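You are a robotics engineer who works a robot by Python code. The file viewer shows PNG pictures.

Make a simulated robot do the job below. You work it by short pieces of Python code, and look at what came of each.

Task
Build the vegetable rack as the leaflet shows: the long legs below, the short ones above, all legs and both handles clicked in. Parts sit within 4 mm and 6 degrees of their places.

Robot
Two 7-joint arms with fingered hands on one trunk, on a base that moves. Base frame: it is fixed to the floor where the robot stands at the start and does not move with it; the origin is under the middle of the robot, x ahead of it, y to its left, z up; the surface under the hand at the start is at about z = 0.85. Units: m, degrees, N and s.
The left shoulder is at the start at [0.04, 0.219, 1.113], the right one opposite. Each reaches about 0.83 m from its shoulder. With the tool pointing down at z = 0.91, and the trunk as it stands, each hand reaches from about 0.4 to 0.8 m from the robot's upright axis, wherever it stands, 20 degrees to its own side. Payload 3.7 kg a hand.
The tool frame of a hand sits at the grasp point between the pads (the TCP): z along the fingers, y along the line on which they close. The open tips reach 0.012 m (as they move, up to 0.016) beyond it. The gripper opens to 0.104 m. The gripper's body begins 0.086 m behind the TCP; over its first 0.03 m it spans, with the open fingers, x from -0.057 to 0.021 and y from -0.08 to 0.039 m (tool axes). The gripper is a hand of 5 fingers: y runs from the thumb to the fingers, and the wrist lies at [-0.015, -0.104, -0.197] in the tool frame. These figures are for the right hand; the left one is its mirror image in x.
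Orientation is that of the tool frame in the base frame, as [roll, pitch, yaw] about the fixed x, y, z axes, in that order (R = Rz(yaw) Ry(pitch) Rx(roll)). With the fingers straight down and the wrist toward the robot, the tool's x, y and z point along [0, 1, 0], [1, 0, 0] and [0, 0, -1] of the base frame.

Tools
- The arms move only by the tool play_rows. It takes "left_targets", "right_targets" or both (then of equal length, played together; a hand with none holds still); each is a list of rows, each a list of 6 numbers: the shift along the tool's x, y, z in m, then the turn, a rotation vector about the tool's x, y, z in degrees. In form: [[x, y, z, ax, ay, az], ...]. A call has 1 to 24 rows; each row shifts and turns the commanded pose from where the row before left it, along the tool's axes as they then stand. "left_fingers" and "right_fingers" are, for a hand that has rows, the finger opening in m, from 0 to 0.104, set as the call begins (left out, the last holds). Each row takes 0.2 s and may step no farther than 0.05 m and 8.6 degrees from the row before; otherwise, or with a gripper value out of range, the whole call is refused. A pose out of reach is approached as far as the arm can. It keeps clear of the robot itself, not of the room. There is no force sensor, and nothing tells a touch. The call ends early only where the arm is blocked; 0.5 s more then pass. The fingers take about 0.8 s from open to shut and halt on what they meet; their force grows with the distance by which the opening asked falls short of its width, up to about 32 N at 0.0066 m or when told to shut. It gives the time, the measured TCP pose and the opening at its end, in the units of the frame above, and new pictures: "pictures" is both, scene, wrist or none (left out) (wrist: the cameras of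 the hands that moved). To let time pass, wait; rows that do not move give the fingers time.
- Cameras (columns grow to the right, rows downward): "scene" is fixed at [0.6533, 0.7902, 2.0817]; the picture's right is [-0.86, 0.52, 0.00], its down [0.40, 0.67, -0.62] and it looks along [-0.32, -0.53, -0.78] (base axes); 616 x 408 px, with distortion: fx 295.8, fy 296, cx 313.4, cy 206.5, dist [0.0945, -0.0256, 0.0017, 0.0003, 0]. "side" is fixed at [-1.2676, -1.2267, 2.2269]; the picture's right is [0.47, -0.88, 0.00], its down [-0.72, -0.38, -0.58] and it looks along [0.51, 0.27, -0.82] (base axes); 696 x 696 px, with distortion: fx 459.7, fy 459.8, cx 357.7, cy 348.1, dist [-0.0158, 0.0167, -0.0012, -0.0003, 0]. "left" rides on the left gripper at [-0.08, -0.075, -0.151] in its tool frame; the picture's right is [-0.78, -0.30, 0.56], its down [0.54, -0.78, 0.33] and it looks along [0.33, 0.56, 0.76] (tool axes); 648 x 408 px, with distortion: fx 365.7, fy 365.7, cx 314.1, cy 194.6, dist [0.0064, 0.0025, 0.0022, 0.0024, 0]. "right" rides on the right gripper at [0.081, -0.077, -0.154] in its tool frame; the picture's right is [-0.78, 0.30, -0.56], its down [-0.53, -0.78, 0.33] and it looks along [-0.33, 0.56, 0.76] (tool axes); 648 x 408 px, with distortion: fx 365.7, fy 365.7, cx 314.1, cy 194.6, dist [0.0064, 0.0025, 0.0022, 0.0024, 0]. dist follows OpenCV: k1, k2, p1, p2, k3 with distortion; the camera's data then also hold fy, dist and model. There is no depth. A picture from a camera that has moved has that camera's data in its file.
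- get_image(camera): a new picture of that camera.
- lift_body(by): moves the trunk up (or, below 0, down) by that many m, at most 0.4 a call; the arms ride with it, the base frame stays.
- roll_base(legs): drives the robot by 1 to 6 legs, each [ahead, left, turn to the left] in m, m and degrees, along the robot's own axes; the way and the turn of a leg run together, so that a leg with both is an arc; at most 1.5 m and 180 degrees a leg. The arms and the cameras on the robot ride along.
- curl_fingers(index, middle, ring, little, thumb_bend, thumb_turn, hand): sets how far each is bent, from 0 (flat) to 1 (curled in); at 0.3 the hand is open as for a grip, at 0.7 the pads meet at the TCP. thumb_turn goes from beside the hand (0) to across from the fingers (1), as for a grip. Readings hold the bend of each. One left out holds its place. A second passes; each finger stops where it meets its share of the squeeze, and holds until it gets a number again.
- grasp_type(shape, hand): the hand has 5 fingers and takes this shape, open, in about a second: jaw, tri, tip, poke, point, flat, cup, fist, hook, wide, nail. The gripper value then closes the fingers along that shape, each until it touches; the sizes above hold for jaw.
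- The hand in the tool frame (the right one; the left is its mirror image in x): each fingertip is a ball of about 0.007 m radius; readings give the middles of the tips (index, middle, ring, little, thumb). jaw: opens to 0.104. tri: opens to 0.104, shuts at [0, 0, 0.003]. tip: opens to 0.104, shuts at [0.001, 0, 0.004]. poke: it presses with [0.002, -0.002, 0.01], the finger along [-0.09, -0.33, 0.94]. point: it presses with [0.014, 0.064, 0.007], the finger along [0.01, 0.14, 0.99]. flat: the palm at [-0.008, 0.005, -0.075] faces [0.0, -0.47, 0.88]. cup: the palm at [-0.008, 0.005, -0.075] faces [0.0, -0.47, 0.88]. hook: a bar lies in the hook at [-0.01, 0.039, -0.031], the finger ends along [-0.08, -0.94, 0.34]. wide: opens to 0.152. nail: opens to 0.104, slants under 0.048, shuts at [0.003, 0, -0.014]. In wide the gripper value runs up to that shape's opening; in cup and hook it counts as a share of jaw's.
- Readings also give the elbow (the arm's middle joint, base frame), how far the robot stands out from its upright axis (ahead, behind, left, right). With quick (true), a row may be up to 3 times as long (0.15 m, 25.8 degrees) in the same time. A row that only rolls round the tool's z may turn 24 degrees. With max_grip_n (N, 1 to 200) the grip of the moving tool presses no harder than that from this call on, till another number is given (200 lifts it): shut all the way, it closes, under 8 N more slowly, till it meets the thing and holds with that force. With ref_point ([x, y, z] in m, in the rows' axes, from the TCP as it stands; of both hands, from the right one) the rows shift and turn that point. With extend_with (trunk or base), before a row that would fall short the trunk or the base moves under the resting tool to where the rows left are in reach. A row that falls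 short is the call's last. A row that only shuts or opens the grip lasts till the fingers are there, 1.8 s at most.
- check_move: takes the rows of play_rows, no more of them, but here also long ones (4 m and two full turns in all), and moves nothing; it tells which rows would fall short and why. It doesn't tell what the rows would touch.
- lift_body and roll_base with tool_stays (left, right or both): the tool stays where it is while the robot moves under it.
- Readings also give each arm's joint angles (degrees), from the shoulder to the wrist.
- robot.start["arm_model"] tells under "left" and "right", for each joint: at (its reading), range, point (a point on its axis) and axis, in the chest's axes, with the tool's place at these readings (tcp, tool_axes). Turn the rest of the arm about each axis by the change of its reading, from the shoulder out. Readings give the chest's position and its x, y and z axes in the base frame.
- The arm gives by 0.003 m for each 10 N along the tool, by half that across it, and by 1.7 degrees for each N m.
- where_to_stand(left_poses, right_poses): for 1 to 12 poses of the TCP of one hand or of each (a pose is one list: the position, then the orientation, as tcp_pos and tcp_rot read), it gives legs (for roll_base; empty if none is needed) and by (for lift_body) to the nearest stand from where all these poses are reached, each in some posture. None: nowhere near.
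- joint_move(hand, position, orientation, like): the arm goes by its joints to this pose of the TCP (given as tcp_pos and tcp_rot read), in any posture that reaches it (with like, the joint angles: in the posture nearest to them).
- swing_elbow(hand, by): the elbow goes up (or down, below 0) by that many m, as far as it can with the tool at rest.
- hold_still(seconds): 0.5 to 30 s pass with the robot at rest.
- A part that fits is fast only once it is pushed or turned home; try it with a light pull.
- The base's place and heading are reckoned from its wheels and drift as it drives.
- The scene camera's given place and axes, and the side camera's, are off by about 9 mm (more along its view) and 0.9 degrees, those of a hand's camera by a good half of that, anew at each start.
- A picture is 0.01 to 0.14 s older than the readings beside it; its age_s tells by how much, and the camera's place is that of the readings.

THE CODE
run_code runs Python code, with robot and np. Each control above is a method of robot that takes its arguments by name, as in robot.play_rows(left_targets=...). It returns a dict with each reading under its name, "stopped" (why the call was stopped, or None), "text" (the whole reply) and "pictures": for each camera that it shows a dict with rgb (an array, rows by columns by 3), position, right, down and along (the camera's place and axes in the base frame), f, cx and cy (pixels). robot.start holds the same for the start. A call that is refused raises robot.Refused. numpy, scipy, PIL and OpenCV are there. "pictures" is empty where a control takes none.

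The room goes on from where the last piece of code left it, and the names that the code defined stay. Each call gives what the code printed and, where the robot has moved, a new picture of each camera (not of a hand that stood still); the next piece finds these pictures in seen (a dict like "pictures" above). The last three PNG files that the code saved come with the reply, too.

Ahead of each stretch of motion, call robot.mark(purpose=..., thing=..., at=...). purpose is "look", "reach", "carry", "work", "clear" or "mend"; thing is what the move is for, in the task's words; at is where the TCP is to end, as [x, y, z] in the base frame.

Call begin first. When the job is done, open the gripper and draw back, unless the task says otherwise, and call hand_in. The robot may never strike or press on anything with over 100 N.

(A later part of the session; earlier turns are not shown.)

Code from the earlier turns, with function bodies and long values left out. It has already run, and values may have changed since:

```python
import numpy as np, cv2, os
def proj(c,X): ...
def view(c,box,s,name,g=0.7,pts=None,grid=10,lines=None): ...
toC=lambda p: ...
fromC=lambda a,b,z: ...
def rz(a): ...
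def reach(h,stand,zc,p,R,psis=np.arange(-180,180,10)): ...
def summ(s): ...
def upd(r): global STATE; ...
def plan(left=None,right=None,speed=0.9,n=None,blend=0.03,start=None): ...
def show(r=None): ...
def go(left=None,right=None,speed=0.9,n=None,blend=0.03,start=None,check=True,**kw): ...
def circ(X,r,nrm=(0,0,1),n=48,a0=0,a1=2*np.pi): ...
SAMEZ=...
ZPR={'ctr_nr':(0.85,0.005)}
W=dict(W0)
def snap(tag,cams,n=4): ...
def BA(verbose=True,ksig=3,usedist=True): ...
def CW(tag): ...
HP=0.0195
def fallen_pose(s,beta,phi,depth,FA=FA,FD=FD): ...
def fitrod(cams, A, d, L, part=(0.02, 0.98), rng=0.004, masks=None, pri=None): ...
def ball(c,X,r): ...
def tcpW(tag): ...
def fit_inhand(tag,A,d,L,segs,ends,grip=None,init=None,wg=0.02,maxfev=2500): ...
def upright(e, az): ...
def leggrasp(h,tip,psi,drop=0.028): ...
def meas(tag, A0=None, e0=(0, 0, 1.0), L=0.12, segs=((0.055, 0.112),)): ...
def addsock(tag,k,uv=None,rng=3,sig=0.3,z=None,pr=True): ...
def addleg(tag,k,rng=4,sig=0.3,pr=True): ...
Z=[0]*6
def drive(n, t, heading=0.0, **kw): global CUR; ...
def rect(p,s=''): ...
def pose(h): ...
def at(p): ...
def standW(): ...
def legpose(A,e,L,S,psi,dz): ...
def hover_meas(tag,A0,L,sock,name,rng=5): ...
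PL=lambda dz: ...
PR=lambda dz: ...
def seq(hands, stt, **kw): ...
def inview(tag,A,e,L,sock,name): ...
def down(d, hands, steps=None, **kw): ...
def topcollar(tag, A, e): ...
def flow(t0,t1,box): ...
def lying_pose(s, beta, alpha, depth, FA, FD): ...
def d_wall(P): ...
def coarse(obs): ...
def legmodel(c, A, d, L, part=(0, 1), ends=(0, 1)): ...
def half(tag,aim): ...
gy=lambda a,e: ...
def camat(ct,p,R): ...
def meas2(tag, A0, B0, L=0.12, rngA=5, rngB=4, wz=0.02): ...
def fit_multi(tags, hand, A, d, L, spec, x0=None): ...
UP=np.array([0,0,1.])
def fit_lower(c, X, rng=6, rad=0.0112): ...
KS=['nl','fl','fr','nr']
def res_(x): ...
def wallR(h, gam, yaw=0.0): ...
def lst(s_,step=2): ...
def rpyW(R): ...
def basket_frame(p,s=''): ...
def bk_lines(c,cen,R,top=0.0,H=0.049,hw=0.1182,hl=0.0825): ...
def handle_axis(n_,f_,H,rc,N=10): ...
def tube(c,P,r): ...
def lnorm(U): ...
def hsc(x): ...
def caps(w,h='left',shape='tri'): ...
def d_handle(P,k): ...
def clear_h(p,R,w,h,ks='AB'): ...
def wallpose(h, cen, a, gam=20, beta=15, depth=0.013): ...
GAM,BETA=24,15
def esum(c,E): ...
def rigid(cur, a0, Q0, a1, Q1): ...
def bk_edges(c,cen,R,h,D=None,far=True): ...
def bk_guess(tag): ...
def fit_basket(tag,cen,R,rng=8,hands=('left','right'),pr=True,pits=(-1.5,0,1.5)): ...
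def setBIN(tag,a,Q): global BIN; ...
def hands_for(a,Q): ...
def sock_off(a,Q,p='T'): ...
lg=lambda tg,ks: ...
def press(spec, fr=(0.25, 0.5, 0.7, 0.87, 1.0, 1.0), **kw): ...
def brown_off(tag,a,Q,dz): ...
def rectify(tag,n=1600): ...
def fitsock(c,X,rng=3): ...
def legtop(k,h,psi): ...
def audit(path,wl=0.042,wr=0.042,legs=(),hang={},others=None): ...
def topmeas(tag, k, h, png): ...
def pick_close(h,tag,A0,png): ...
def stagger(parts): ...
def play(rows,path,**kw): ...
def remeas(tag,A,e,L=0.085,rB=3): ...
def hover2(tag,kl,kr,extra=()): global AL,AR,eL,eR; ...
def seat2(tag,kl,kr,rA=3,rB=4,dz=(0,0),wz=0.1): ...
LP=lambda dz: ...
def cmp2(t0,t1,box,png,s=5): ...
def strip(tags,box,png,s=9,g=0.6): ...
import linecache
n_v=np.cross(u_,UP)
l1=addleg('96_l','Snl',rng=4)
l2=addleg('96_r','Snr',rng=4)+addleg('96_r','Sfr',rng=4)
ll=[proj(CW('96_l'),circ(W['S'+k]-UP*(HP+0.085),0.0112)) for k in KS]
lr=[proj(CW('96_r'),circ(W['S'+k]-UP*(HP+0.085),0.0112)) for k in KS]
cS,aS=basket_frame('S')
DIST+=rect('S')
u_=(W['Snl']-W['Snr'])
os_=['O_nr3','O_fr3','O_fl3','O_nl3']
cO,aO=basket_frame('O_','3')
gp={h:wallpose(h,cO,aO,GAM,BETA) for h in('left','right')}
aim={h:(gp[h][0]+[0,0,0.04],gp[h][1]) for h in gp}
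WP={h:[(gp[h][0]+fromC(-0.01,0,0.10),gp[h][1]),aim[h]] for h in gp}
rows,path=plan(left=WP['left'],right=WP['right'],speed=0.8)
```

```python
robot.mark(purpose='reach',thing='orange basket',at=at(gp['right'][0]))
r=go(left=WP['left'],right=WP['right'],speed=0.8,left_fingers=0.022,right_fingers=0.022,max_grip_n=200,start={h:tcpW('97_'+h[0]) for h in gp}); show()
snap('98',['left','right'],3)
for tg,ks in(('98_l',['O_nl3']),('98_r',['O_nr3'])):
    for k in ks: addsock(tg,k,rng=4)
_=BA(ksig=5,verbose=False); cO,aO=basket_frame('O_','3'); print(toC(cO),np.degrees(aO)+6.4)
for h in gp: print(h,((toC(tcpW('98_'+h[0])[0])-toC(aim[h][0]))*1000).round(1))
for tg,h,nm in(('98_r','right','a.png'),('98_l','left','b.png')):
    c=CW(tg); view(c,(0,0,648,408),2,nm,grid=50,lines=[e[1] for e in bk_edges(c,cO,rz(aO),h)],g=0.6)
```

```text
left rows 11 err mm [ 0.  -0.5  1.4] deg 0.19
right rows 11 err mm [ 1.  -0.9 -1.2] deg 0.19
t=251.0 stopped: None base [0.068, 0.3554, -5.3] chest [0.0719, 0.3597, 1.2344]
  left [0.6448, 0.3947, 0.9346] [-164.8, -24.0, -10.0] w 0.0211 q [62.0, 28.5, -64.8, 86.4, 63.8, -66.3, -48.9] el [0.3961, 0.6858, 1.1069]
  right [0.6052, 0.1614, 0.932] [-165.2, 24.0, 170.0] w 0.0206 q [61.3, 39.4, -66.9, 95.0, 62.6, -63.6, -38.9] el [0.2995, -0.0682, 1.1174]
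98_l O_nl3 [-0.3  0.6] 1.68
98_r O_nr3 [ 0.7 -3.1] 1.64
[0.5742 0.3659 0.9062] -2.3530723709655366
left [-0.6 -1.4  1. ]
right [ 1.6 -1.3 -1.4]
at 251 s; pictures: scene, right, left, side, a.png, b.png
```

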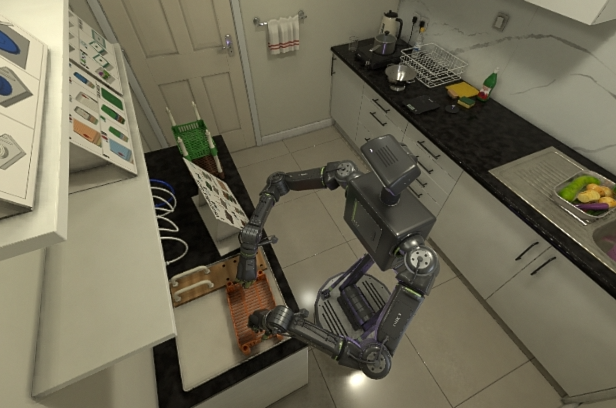

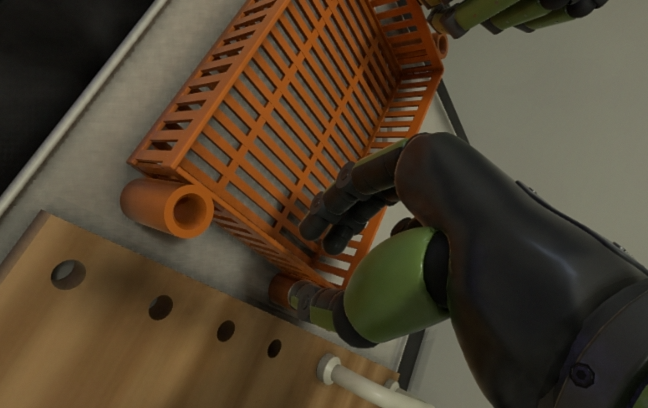

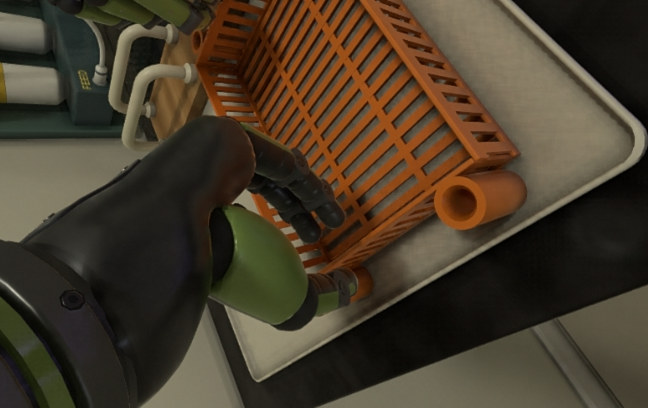

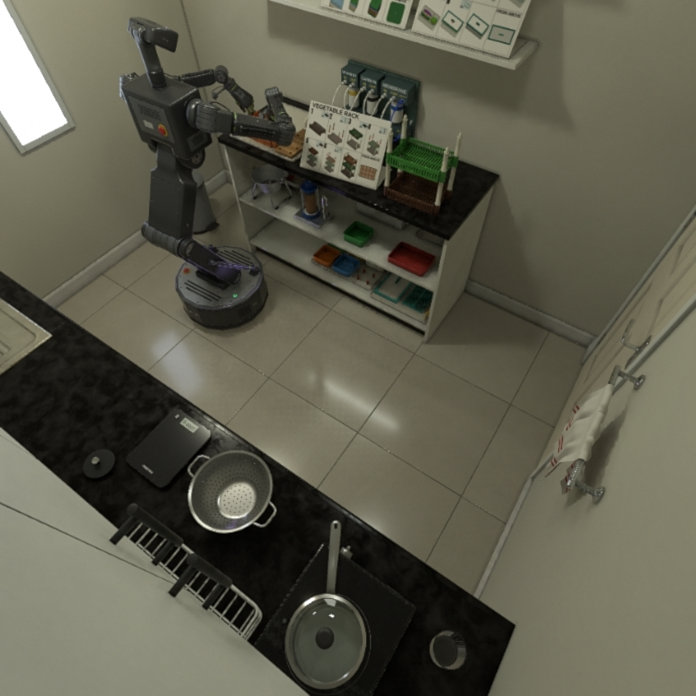

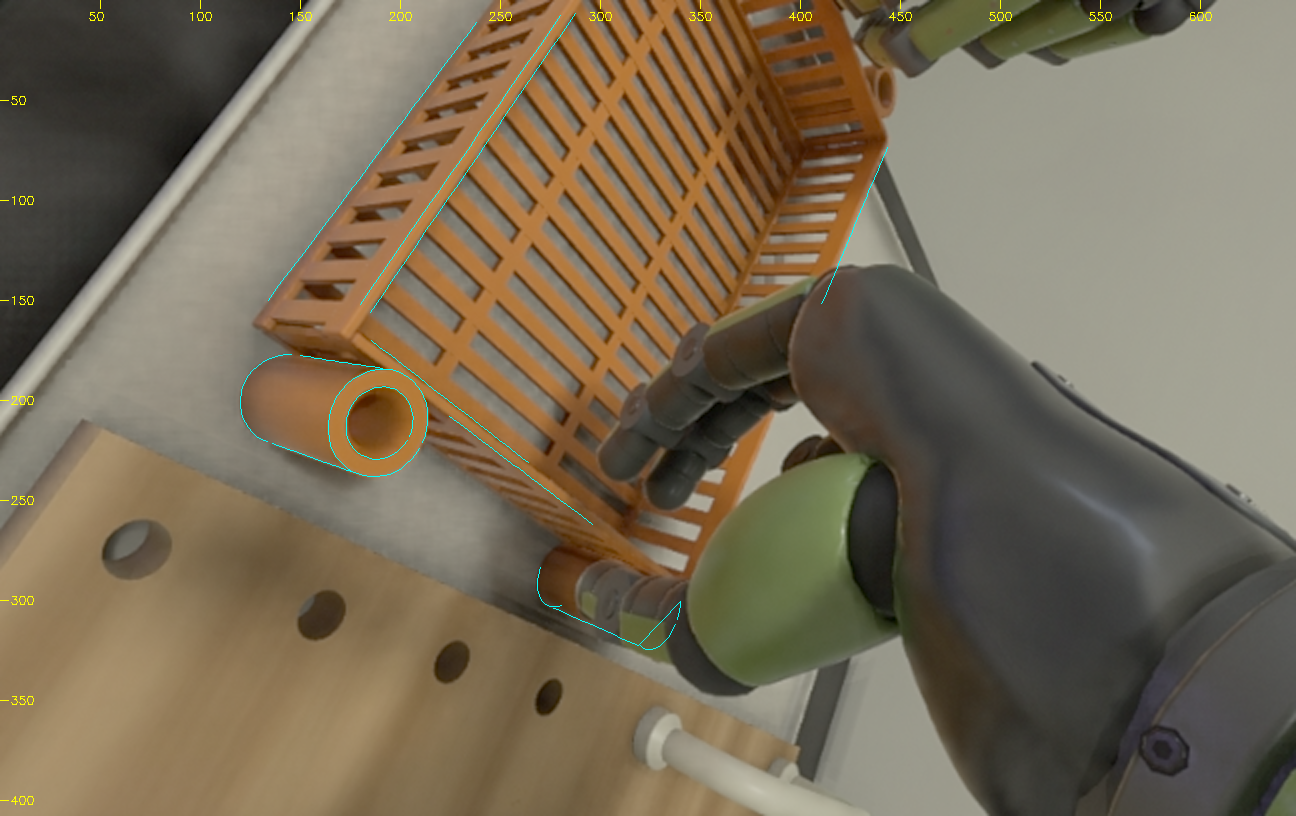

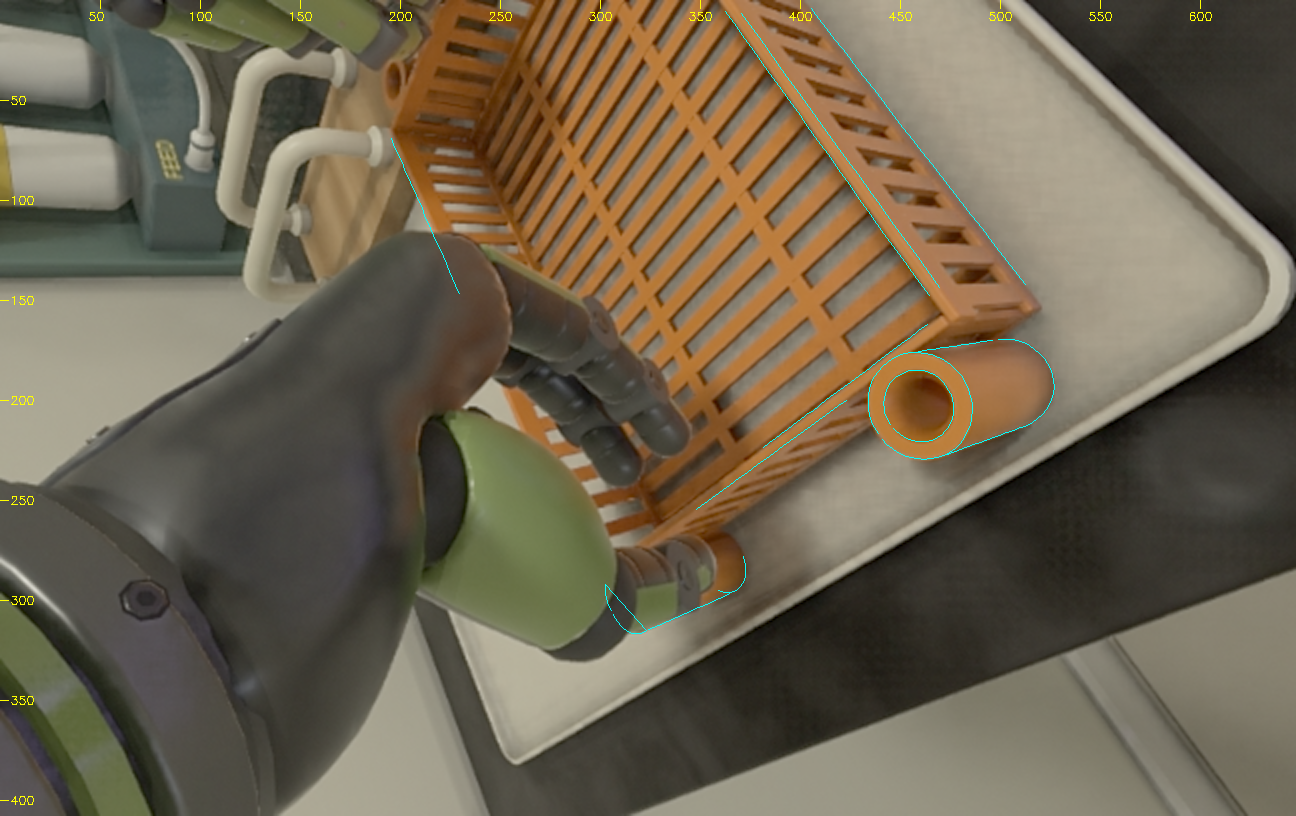

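```python
gp={h:wallpose(h,cO,aO,GAM,BETA) for h in('left','right')}
r=go(left=[gp['left']],right=[gp['right']],n=4,start={h:half('98_'+h[0],aim[h]) for h in gp})
snap('99',['left','right'],3)
a_,Q_,ln=fit_basket('99',cO,rz(aO),rng=5)
for h in gp: print(h,((toC(tcpW('99_'+h[0])[0])-toC(gp[h][0]))*1000).round(1))
view(CW('99_r'),(130,100,450,340),3,'a.png',grid=20,g=0.6,lines=ln['right']); view(CW('99_l'),(210,100,530,340),3,'b.png',grid=20,g=0.6,lines=ln['left'])
```

```text
left rows 4 err mm [ 1.  -1.8 -1.1] deg 0.18
right rows 4 err mm [-0.8 -0.9  1.9] deg 0.11
99 basket [0.5739 0.365  0.9058] roll,pitch,yaw [-0.16 -0.03 -2.4 ] score 39.0 cam off [ 0.5  0.4  0.1 -0.5 -0.4 -0.1]
left [ 0.6 -1.6 -0.8]
right [-1.1 -1.4  1.3]
at 252 s; pictures: scene, right, left, side, a.png, b.png
```

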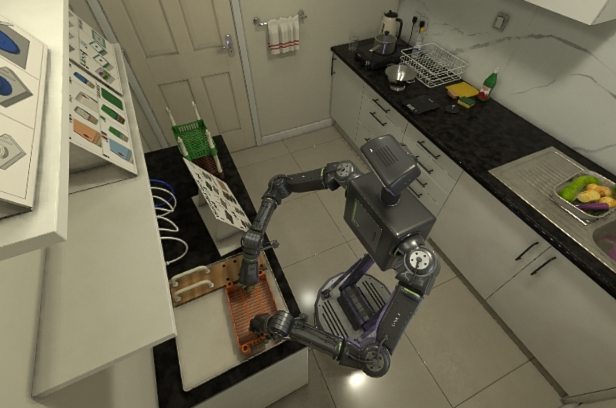

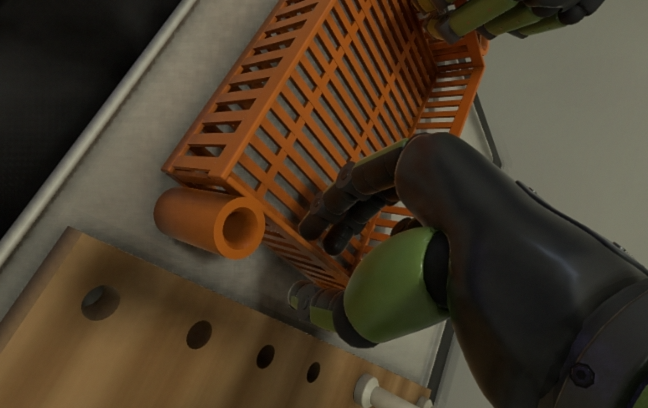

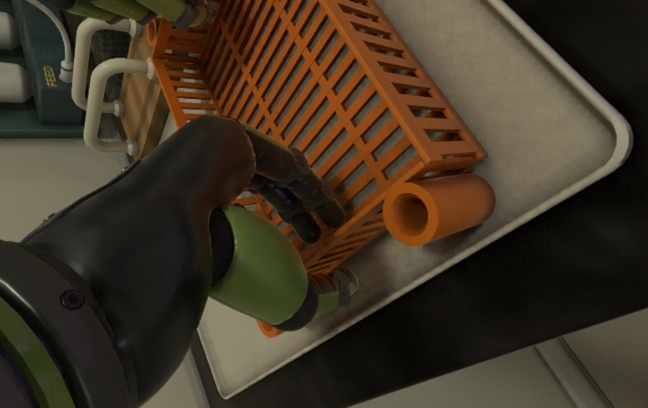

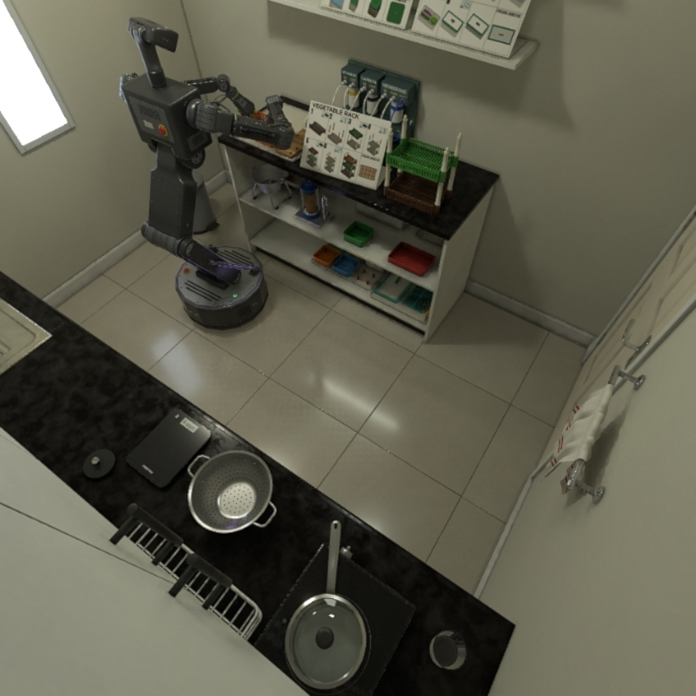

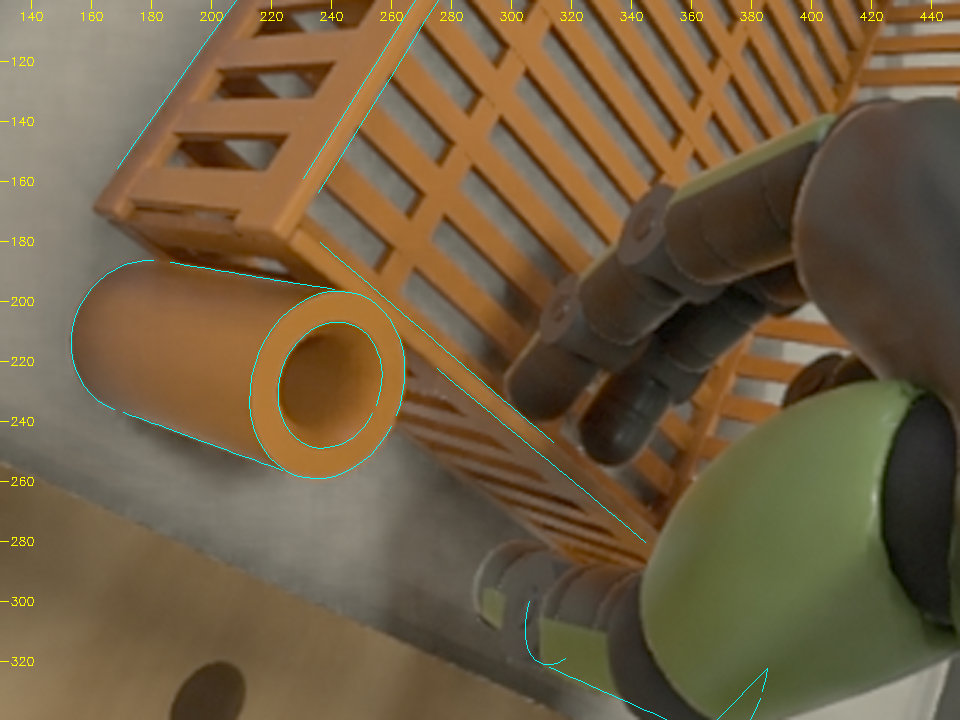

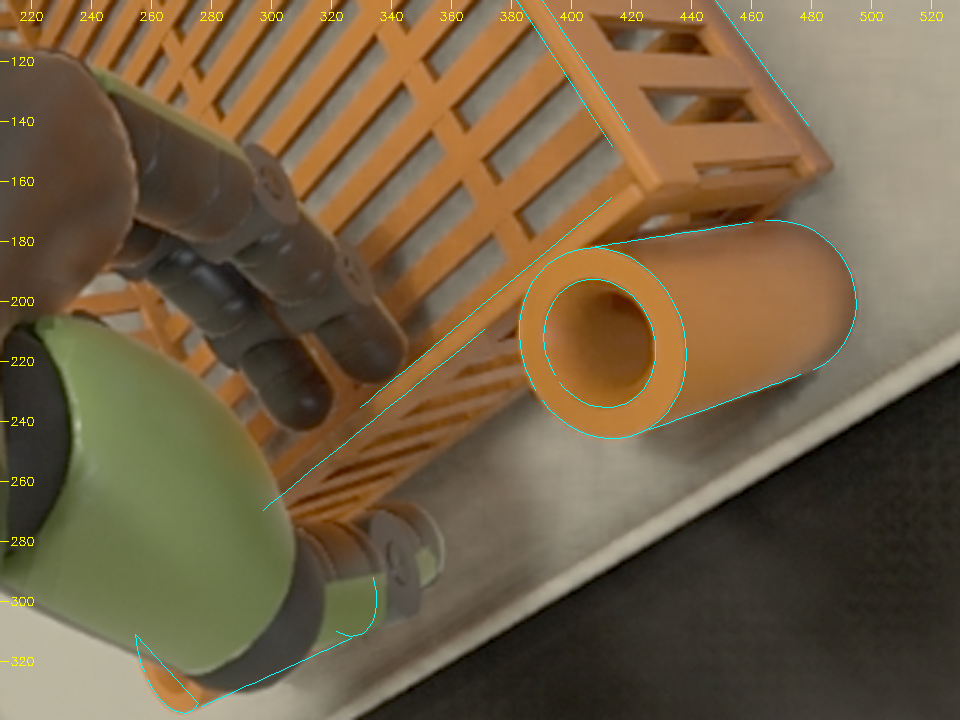

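```python
r=upd(robot.play_rows(left_targets=[Z],right_targets=[Z],left_fingers=0,right_fingers=0,max_grip_n=200))
print(r['left_fingertips'],r['right_fingertips'],r['left_gripper_width'],r['right_gripper_width'],r['clock'])
robot.mark(purpose='carry',thing='orange basket',at=at(gp['right'][0]+[0,0,0.36]))
r=down([0,-0.003,-0.007,-0.010],['left','right'])
snap('100',['left','right'],3)
a_,Q_,ln=fit_basket('100',cO+[0,0,0.02],rz(aO),rng=10)
view(CW('100_r'),(130,100,450,340),3,'a.png',grid=20,g=0.6,lines=ln['right']); view(CW('100_l'),(210,100,530,340),3,'b.png',grid=20,g=0.6,lines=ln['left'])
```

```text
[[-0.0094, 0.005, 0.0032], [0.0076, 0.0065, 0.0041], [0.0254, -0.0071, -0.0576], [0.0361, -0.0073, -0.0634], [-0.0003, -0.0081, 0.0029]] [[0.0079, 0.0078, 0.0028], [-0.0076, 0.0084, 0.0027], [-0.0247, -0.0075, -0.0575], [-0.0357, -0.0083, -0.064], [-0.0003, -0.005, 0.0014]] 0.0001 0.002 253.5
left moved mm [-0.2  0.7 22.4] z 0.9143 [[-0.008, 0.0038, 0.0034], [0.0085, 0.0044, 0.0037]] [0.0002, -0.0082, 0.0018] 0.0001
right moved mm [-0.6  0.6 22.8] z 0.9173 [[0.0079, 0.0078, 0.0028], [-0.0086, 0.0071, 0.0026]] [-0.0003, -0.005, 0.0014] 0.0017
100 basket [0.5736 0.3673 0.9282] roll,pitch,yaw [-0.36 -0.92 -2.45] score 42.3 cam off [-0.1 -0.   0.2  0.1  0.  -0.2]
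at 255 s; pictures: scene, right, left, side, a.png, b.png
```

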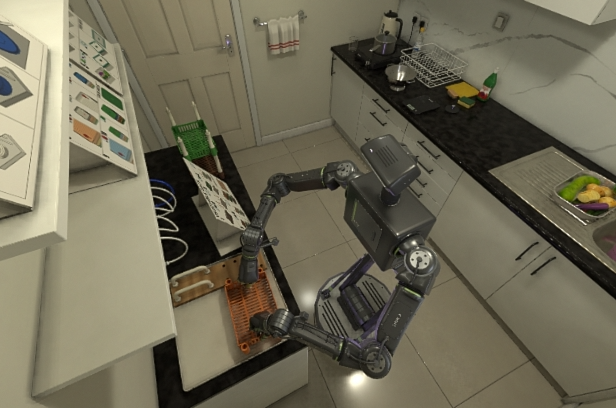

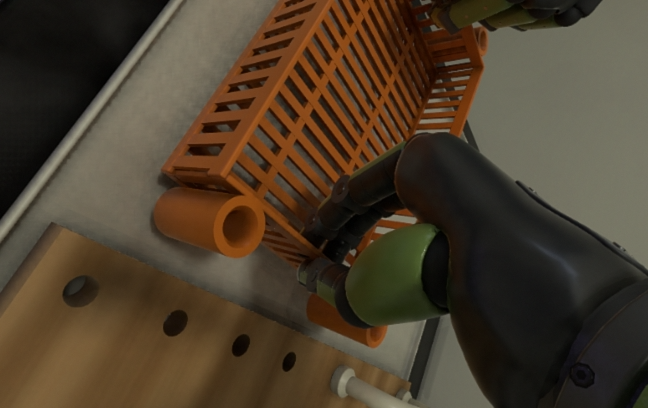

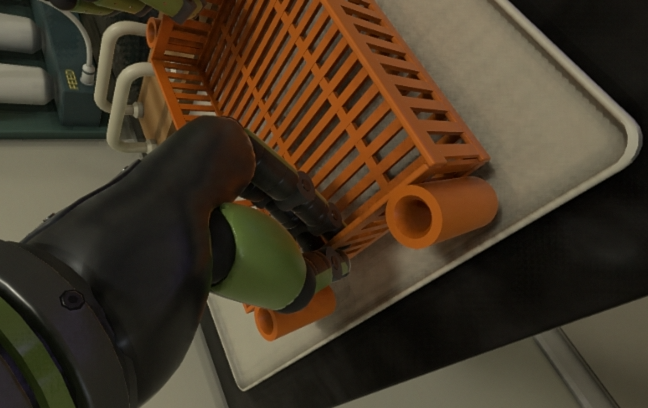

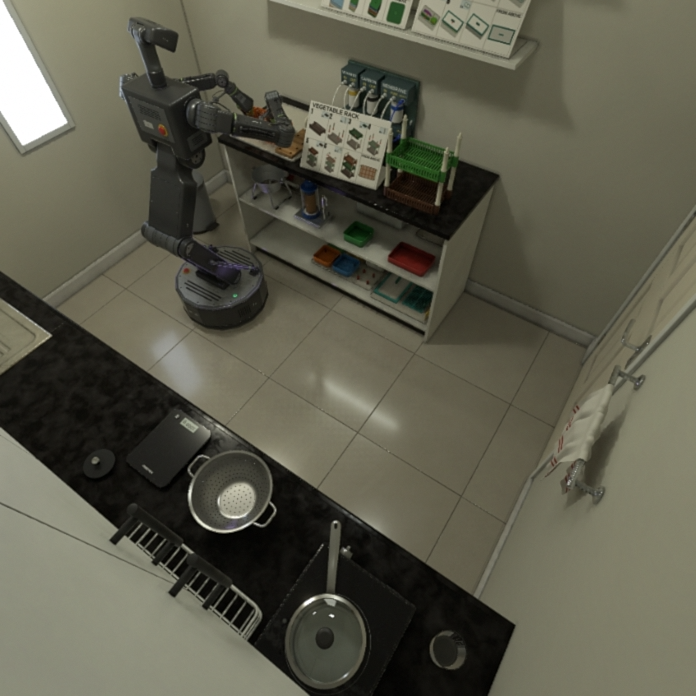

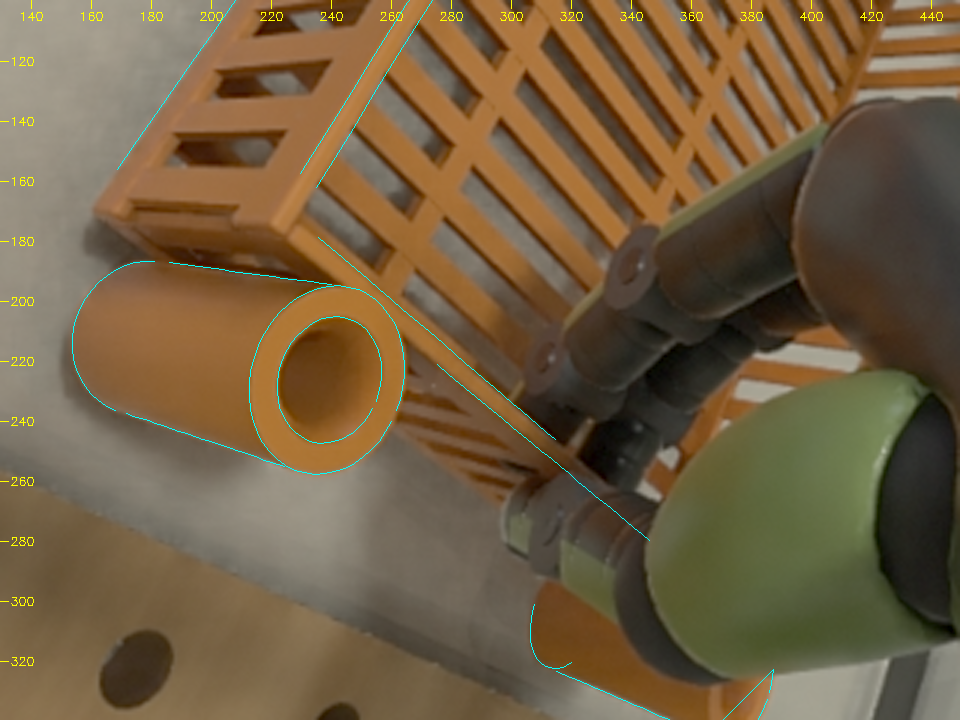

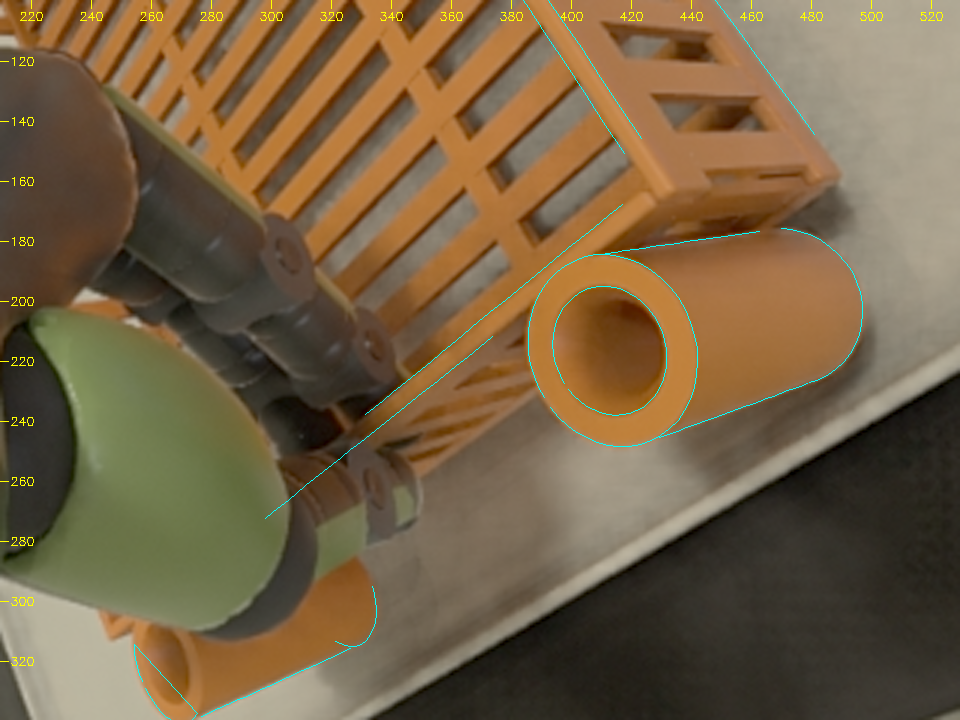

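```python
setBIN('100',a_,Q_)
cur={h:tcpW('100_'+h[0]) for h in('left','right')}
sx,sy,sh=standW(); Rlev=rz(np.radians(sh+1.5)); cc=np.r_[sx,sy,0]+rz(np.radians(sh))@np.array([0.55,0,1.265])
w1=rigid(cur,a_,Q_,a_+[0,0,0.075],Q_); w2=rigid(cur,a_,Q_,cc,Rlev)
r=go(left=[w1['left'],w2['left']],right=[w1['right'],w2['right']],speed=0.8,start=cur); show()
snap('101',['left','right'],2)
a_,Q_,ln=fit_basket('101',*bk_guess('101'),rng=6)
```

```text
left rows 11 err mm [3.6 1.  1.2] deg 0.36
right rows 11 err mm [ 0.3  1.8 -1.1] deg 0.43
t=257.5 stopped: None base [0.068, 0.3554, -5.3] chest [0.0724, 0.36, 1.2343]
  left [0.6274, 0.4206, 1.2529] [-165.2, -23.1, -3.7] w 0.0001 q [94.4, 24.0, -51.0, 80.3, 80.3, -99.6, -39.6] el [0.4308, 0.663, 1.2684]
  right [0.6081, 0.1881, 1.2516] [-165.6, 23.0, 175.9] w 0.0016 q [95.5, 26.9, -53.3, 79.9, 84.7, -97.5, -43.3] el [0.3637, -0.0165, 1.2734]
101 basket [0.5641 0.3912 1.2645] roll,pitch,yaw [0.54 0.02 2.75] score 48.6 cam off [-0.5  0.1  0.2  0.5 -0.1 -0.2]
at 258 s; pictures: scene, right, left, side
```

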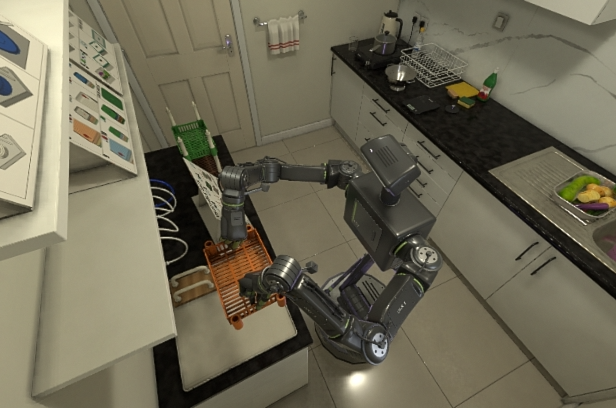

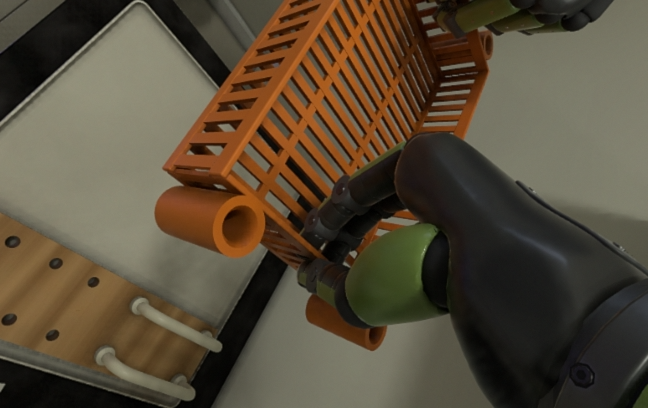

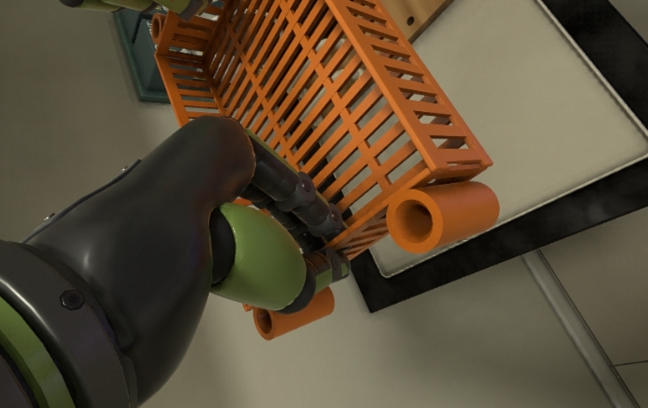

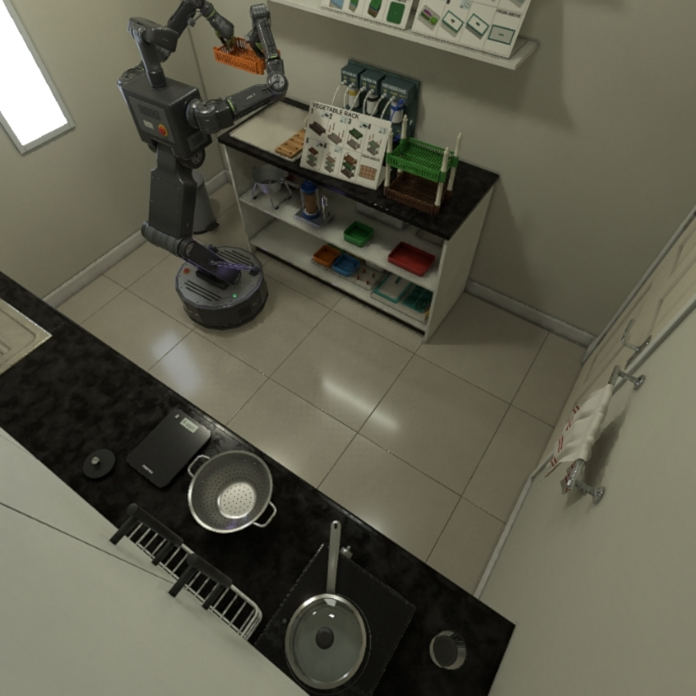

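```python
setBIN('101',a_,Q_)
robot.mark(purpose='carry',thing='orange basket onto the short legs',at=at(fromC(0.577,-0.69,1.192)))
r=drive(0.022,-0.58); show()
snap('102',['left','right','scene','side'],3)
for tg,nm in(('102_r','a.png'),('102_l','b.png')):
    c=CW(tg); view(c,(0,0,648,408),2,nm,grid=50,lines=[proj(c,circ(W['S'+k]-UP*z,0.0112,UP)) for k in KS for z in(HP,HP+0.085)],g=0.6)
    print(tg,{k:proj(c,W['S'+k])[0].round() for k in KS})
```

```text
drove [-0.009 -0.948] -2.3 now [ 0.011 -0.568  0.   ] -9.1 None
t=262.8 stopped: None base [-0.0529, -0.5661, -9.1] chest [-0.0465, -0.5667, 1.2348]
  left [0.5108, -0.5445, 1.2526] [-164.9, -23.1, -7.7] w 0.0001 q [94.5, 23.9, -51.0, 80.1, 80.4, -99.7, -39.7] el [0.3322, -0.2901, 1.2693]
  right [0.4762, -0.7746, 1.2512] [-165.7, 23.1, 172.2] w 0.0014 q [95.5, 26.7, -53.4, 79.7, 84.6, -97.4, -43.4] el [0.2151, -0.9607, 1.2753]
102_r {'nl': array([338., -70.]), 'fl': array([399.,  52.]), 'fr': array([295., 284.]), 'nr': array([167., 205.])}
102_l {'nl': array([513., 205.]), 'fl': array([368., 295.]), 'fr': array([243.,  63.]), 'nr': array([306., -66.])}
at 263 s; pictures: scene, right, left, side, a.png, b.png
```

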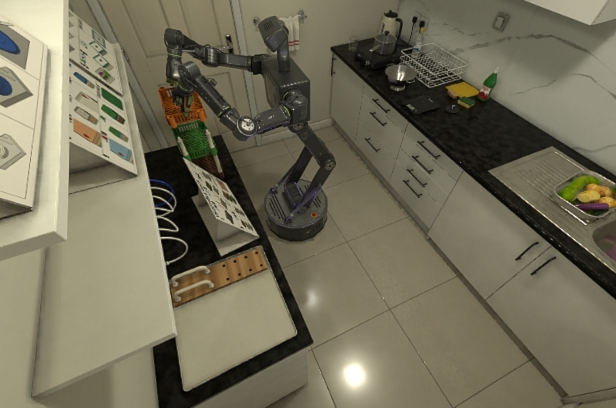

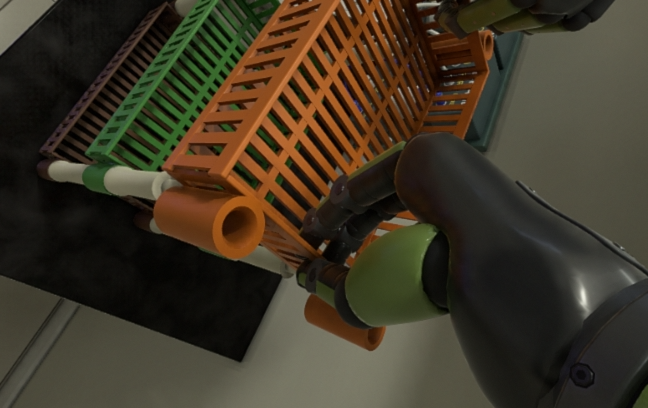

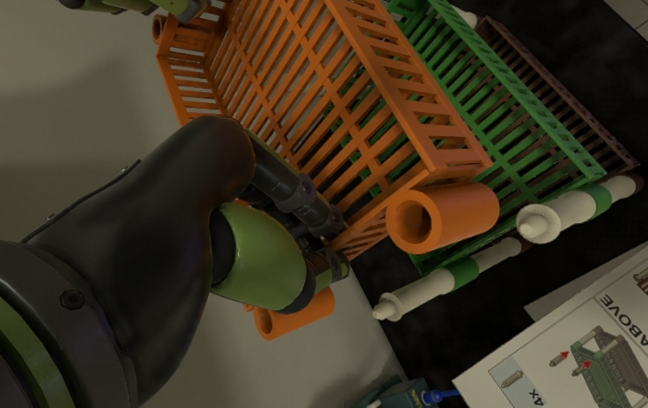

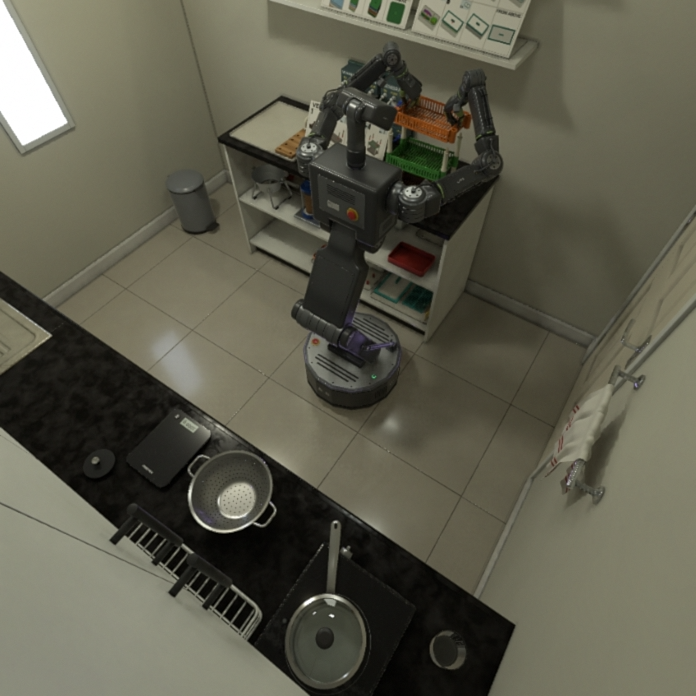

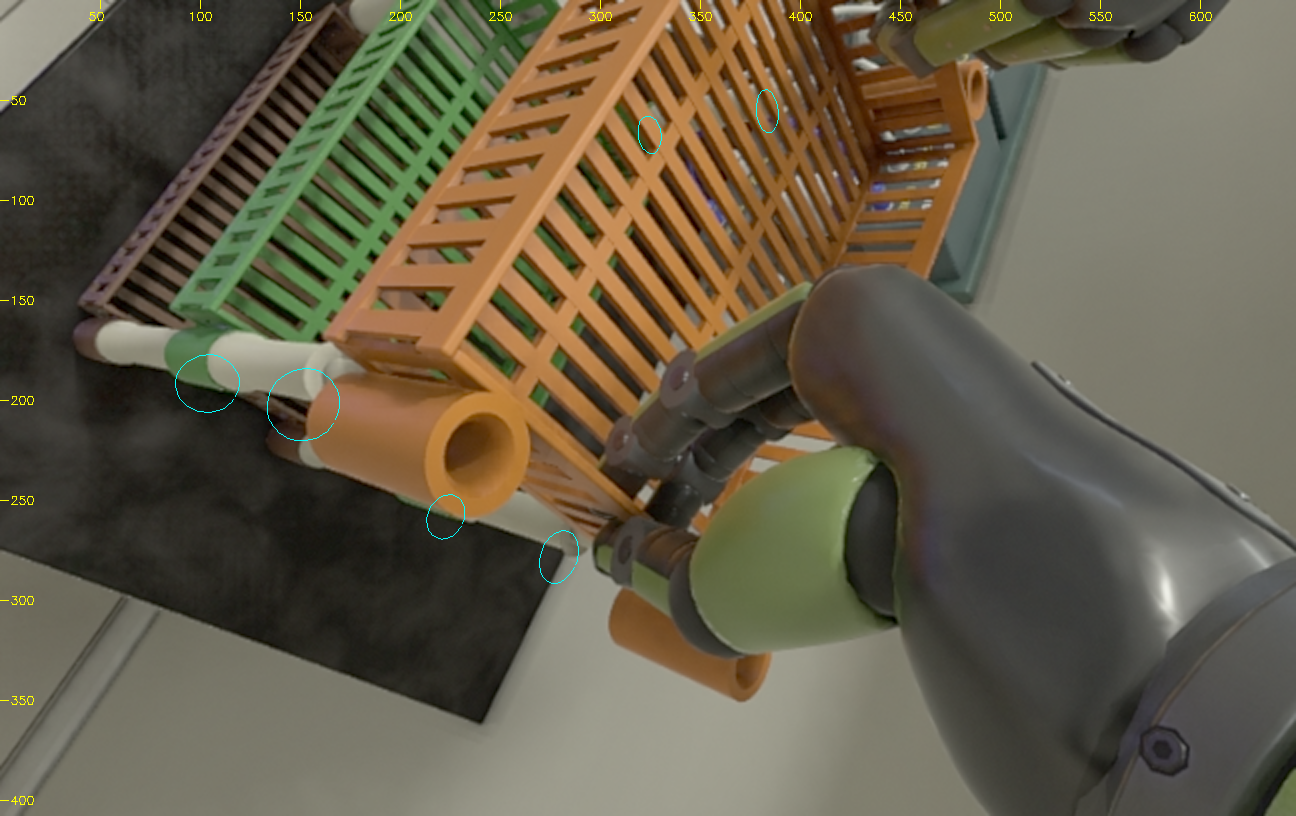

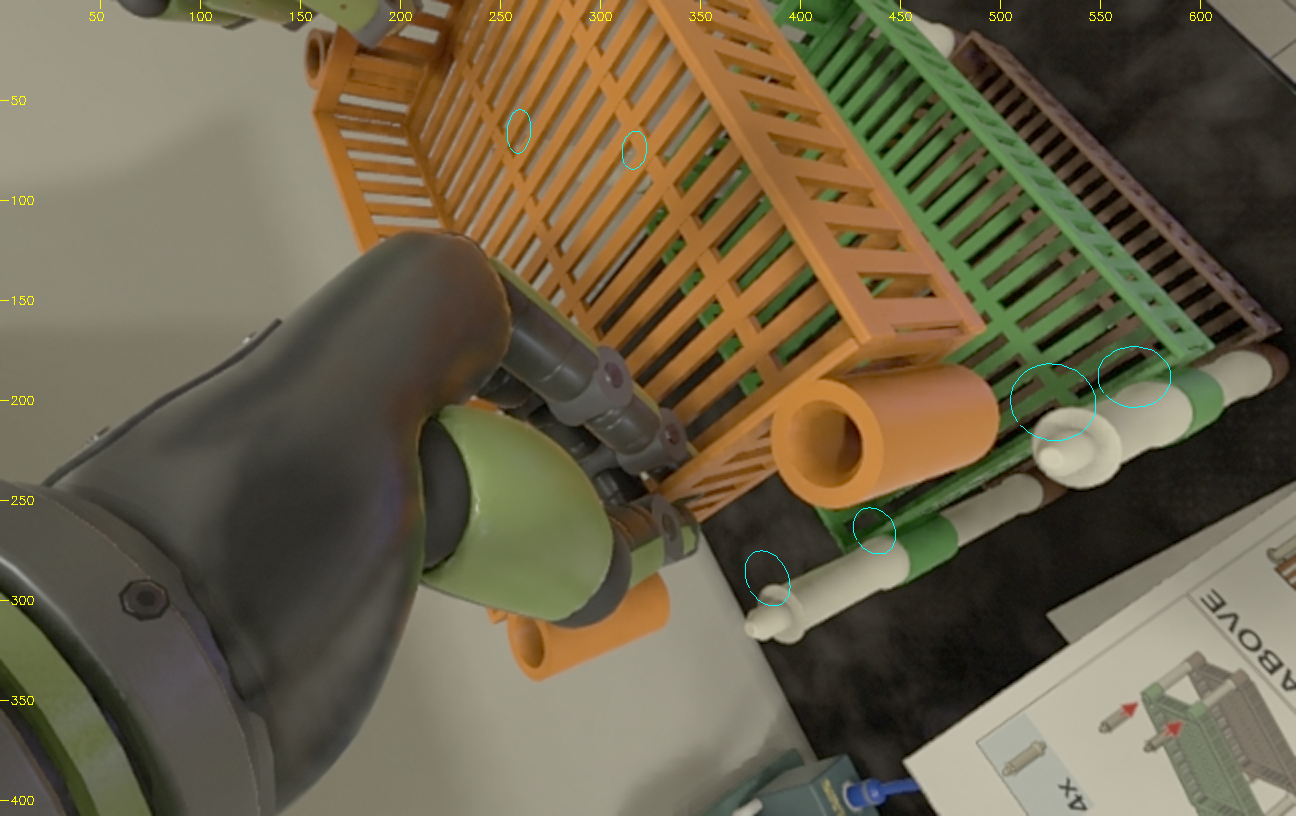

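```python
coarse([('102_l','Snl',(525,229)),('102_l','Sfl',(375,314))])
ll=addleg('102_l','Snl',rng=4)+addleg('102_l','Sfl',rng=4)
_=BA(ksig=5); print(toC(np.r_[standW()[:2],0]),standW()[2]); print({k:toC(W['S'+k]).round(4) for k in KS})
a_,Q_,ln=fit_basket('102',*bk_guess('102'),rng=6); sock_off(a_,Q_,'S')
lS=lambda tg,ks:[proj(CW(tg),circ(W['S'+k]-UP*z,0.0112,UP)) for k in ks for z in(HP,HP+0.085)]
view(CW('102_r'),(30,130,330,310),4,'a.png',grid=20,g=0.6,lines=lS('102_r',['nr','fr'])); view(CW('102_l'),(350,160,648,340),4,'b.png',grid=20,g=0.6,lines=ll+lS('102_l',['nl','fl']))
```

```text
stand [ 0.0003 -0.0056  0.0178] 1.02 rms 0.1
102_l Snl [-0.2  0. ] 2.18
102_l Sfl [0.3 0.2] 1.73
left [ -5.    4.6 -16.3] [-0.17 -0.5  -0.22] +- [0.3 0.3 0.4] [0.05 0.05 0.06]
right [ -2.   -0.8 -13.3] [0.18 0.28 0.2 ] +- [0.4 0.3 0.4] [0.06 0.05 0.06]
0_r 3 rms 0.46 worst br_nl [-0.8 -0.7] pose noise [0. 0. 0.] [-0.01 -0.    0.01]
102_l 2 rms 0.02 worst Sfl [-0.  0.] pose noise [-0.  -0.   0.1] [-0.   -0.01  0.  ]
[ 0.0106 -0.5713  0.    ] -8.397802031936735
{'nl': array([ 0.5045, -0.4422,  1.1747]), 'fl': array([ 0.6344, -0.4386,  1.1746]), 'fr': array([ 0.6415, -0.7005,  1.1746]), 'nr': array([ 0.5116, -0.7042,  1.1748])}
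102 basket [ 0.5644 -0.5948  1.2646] roll,pitch,yaw [ 0.87  0.52 -1.55] score 48.7 cam off [-0.1  0.4  0.1  0.  -0.4 -0.1]
nl [ -2.  -19.1  43.2]  fl [ -1.9 -26.2  42.1]  fr [-16.2 -26.2  38.1]  nr [-16.2 -19.   39.1]
at 263 s; pictures: a.png, b.png
```

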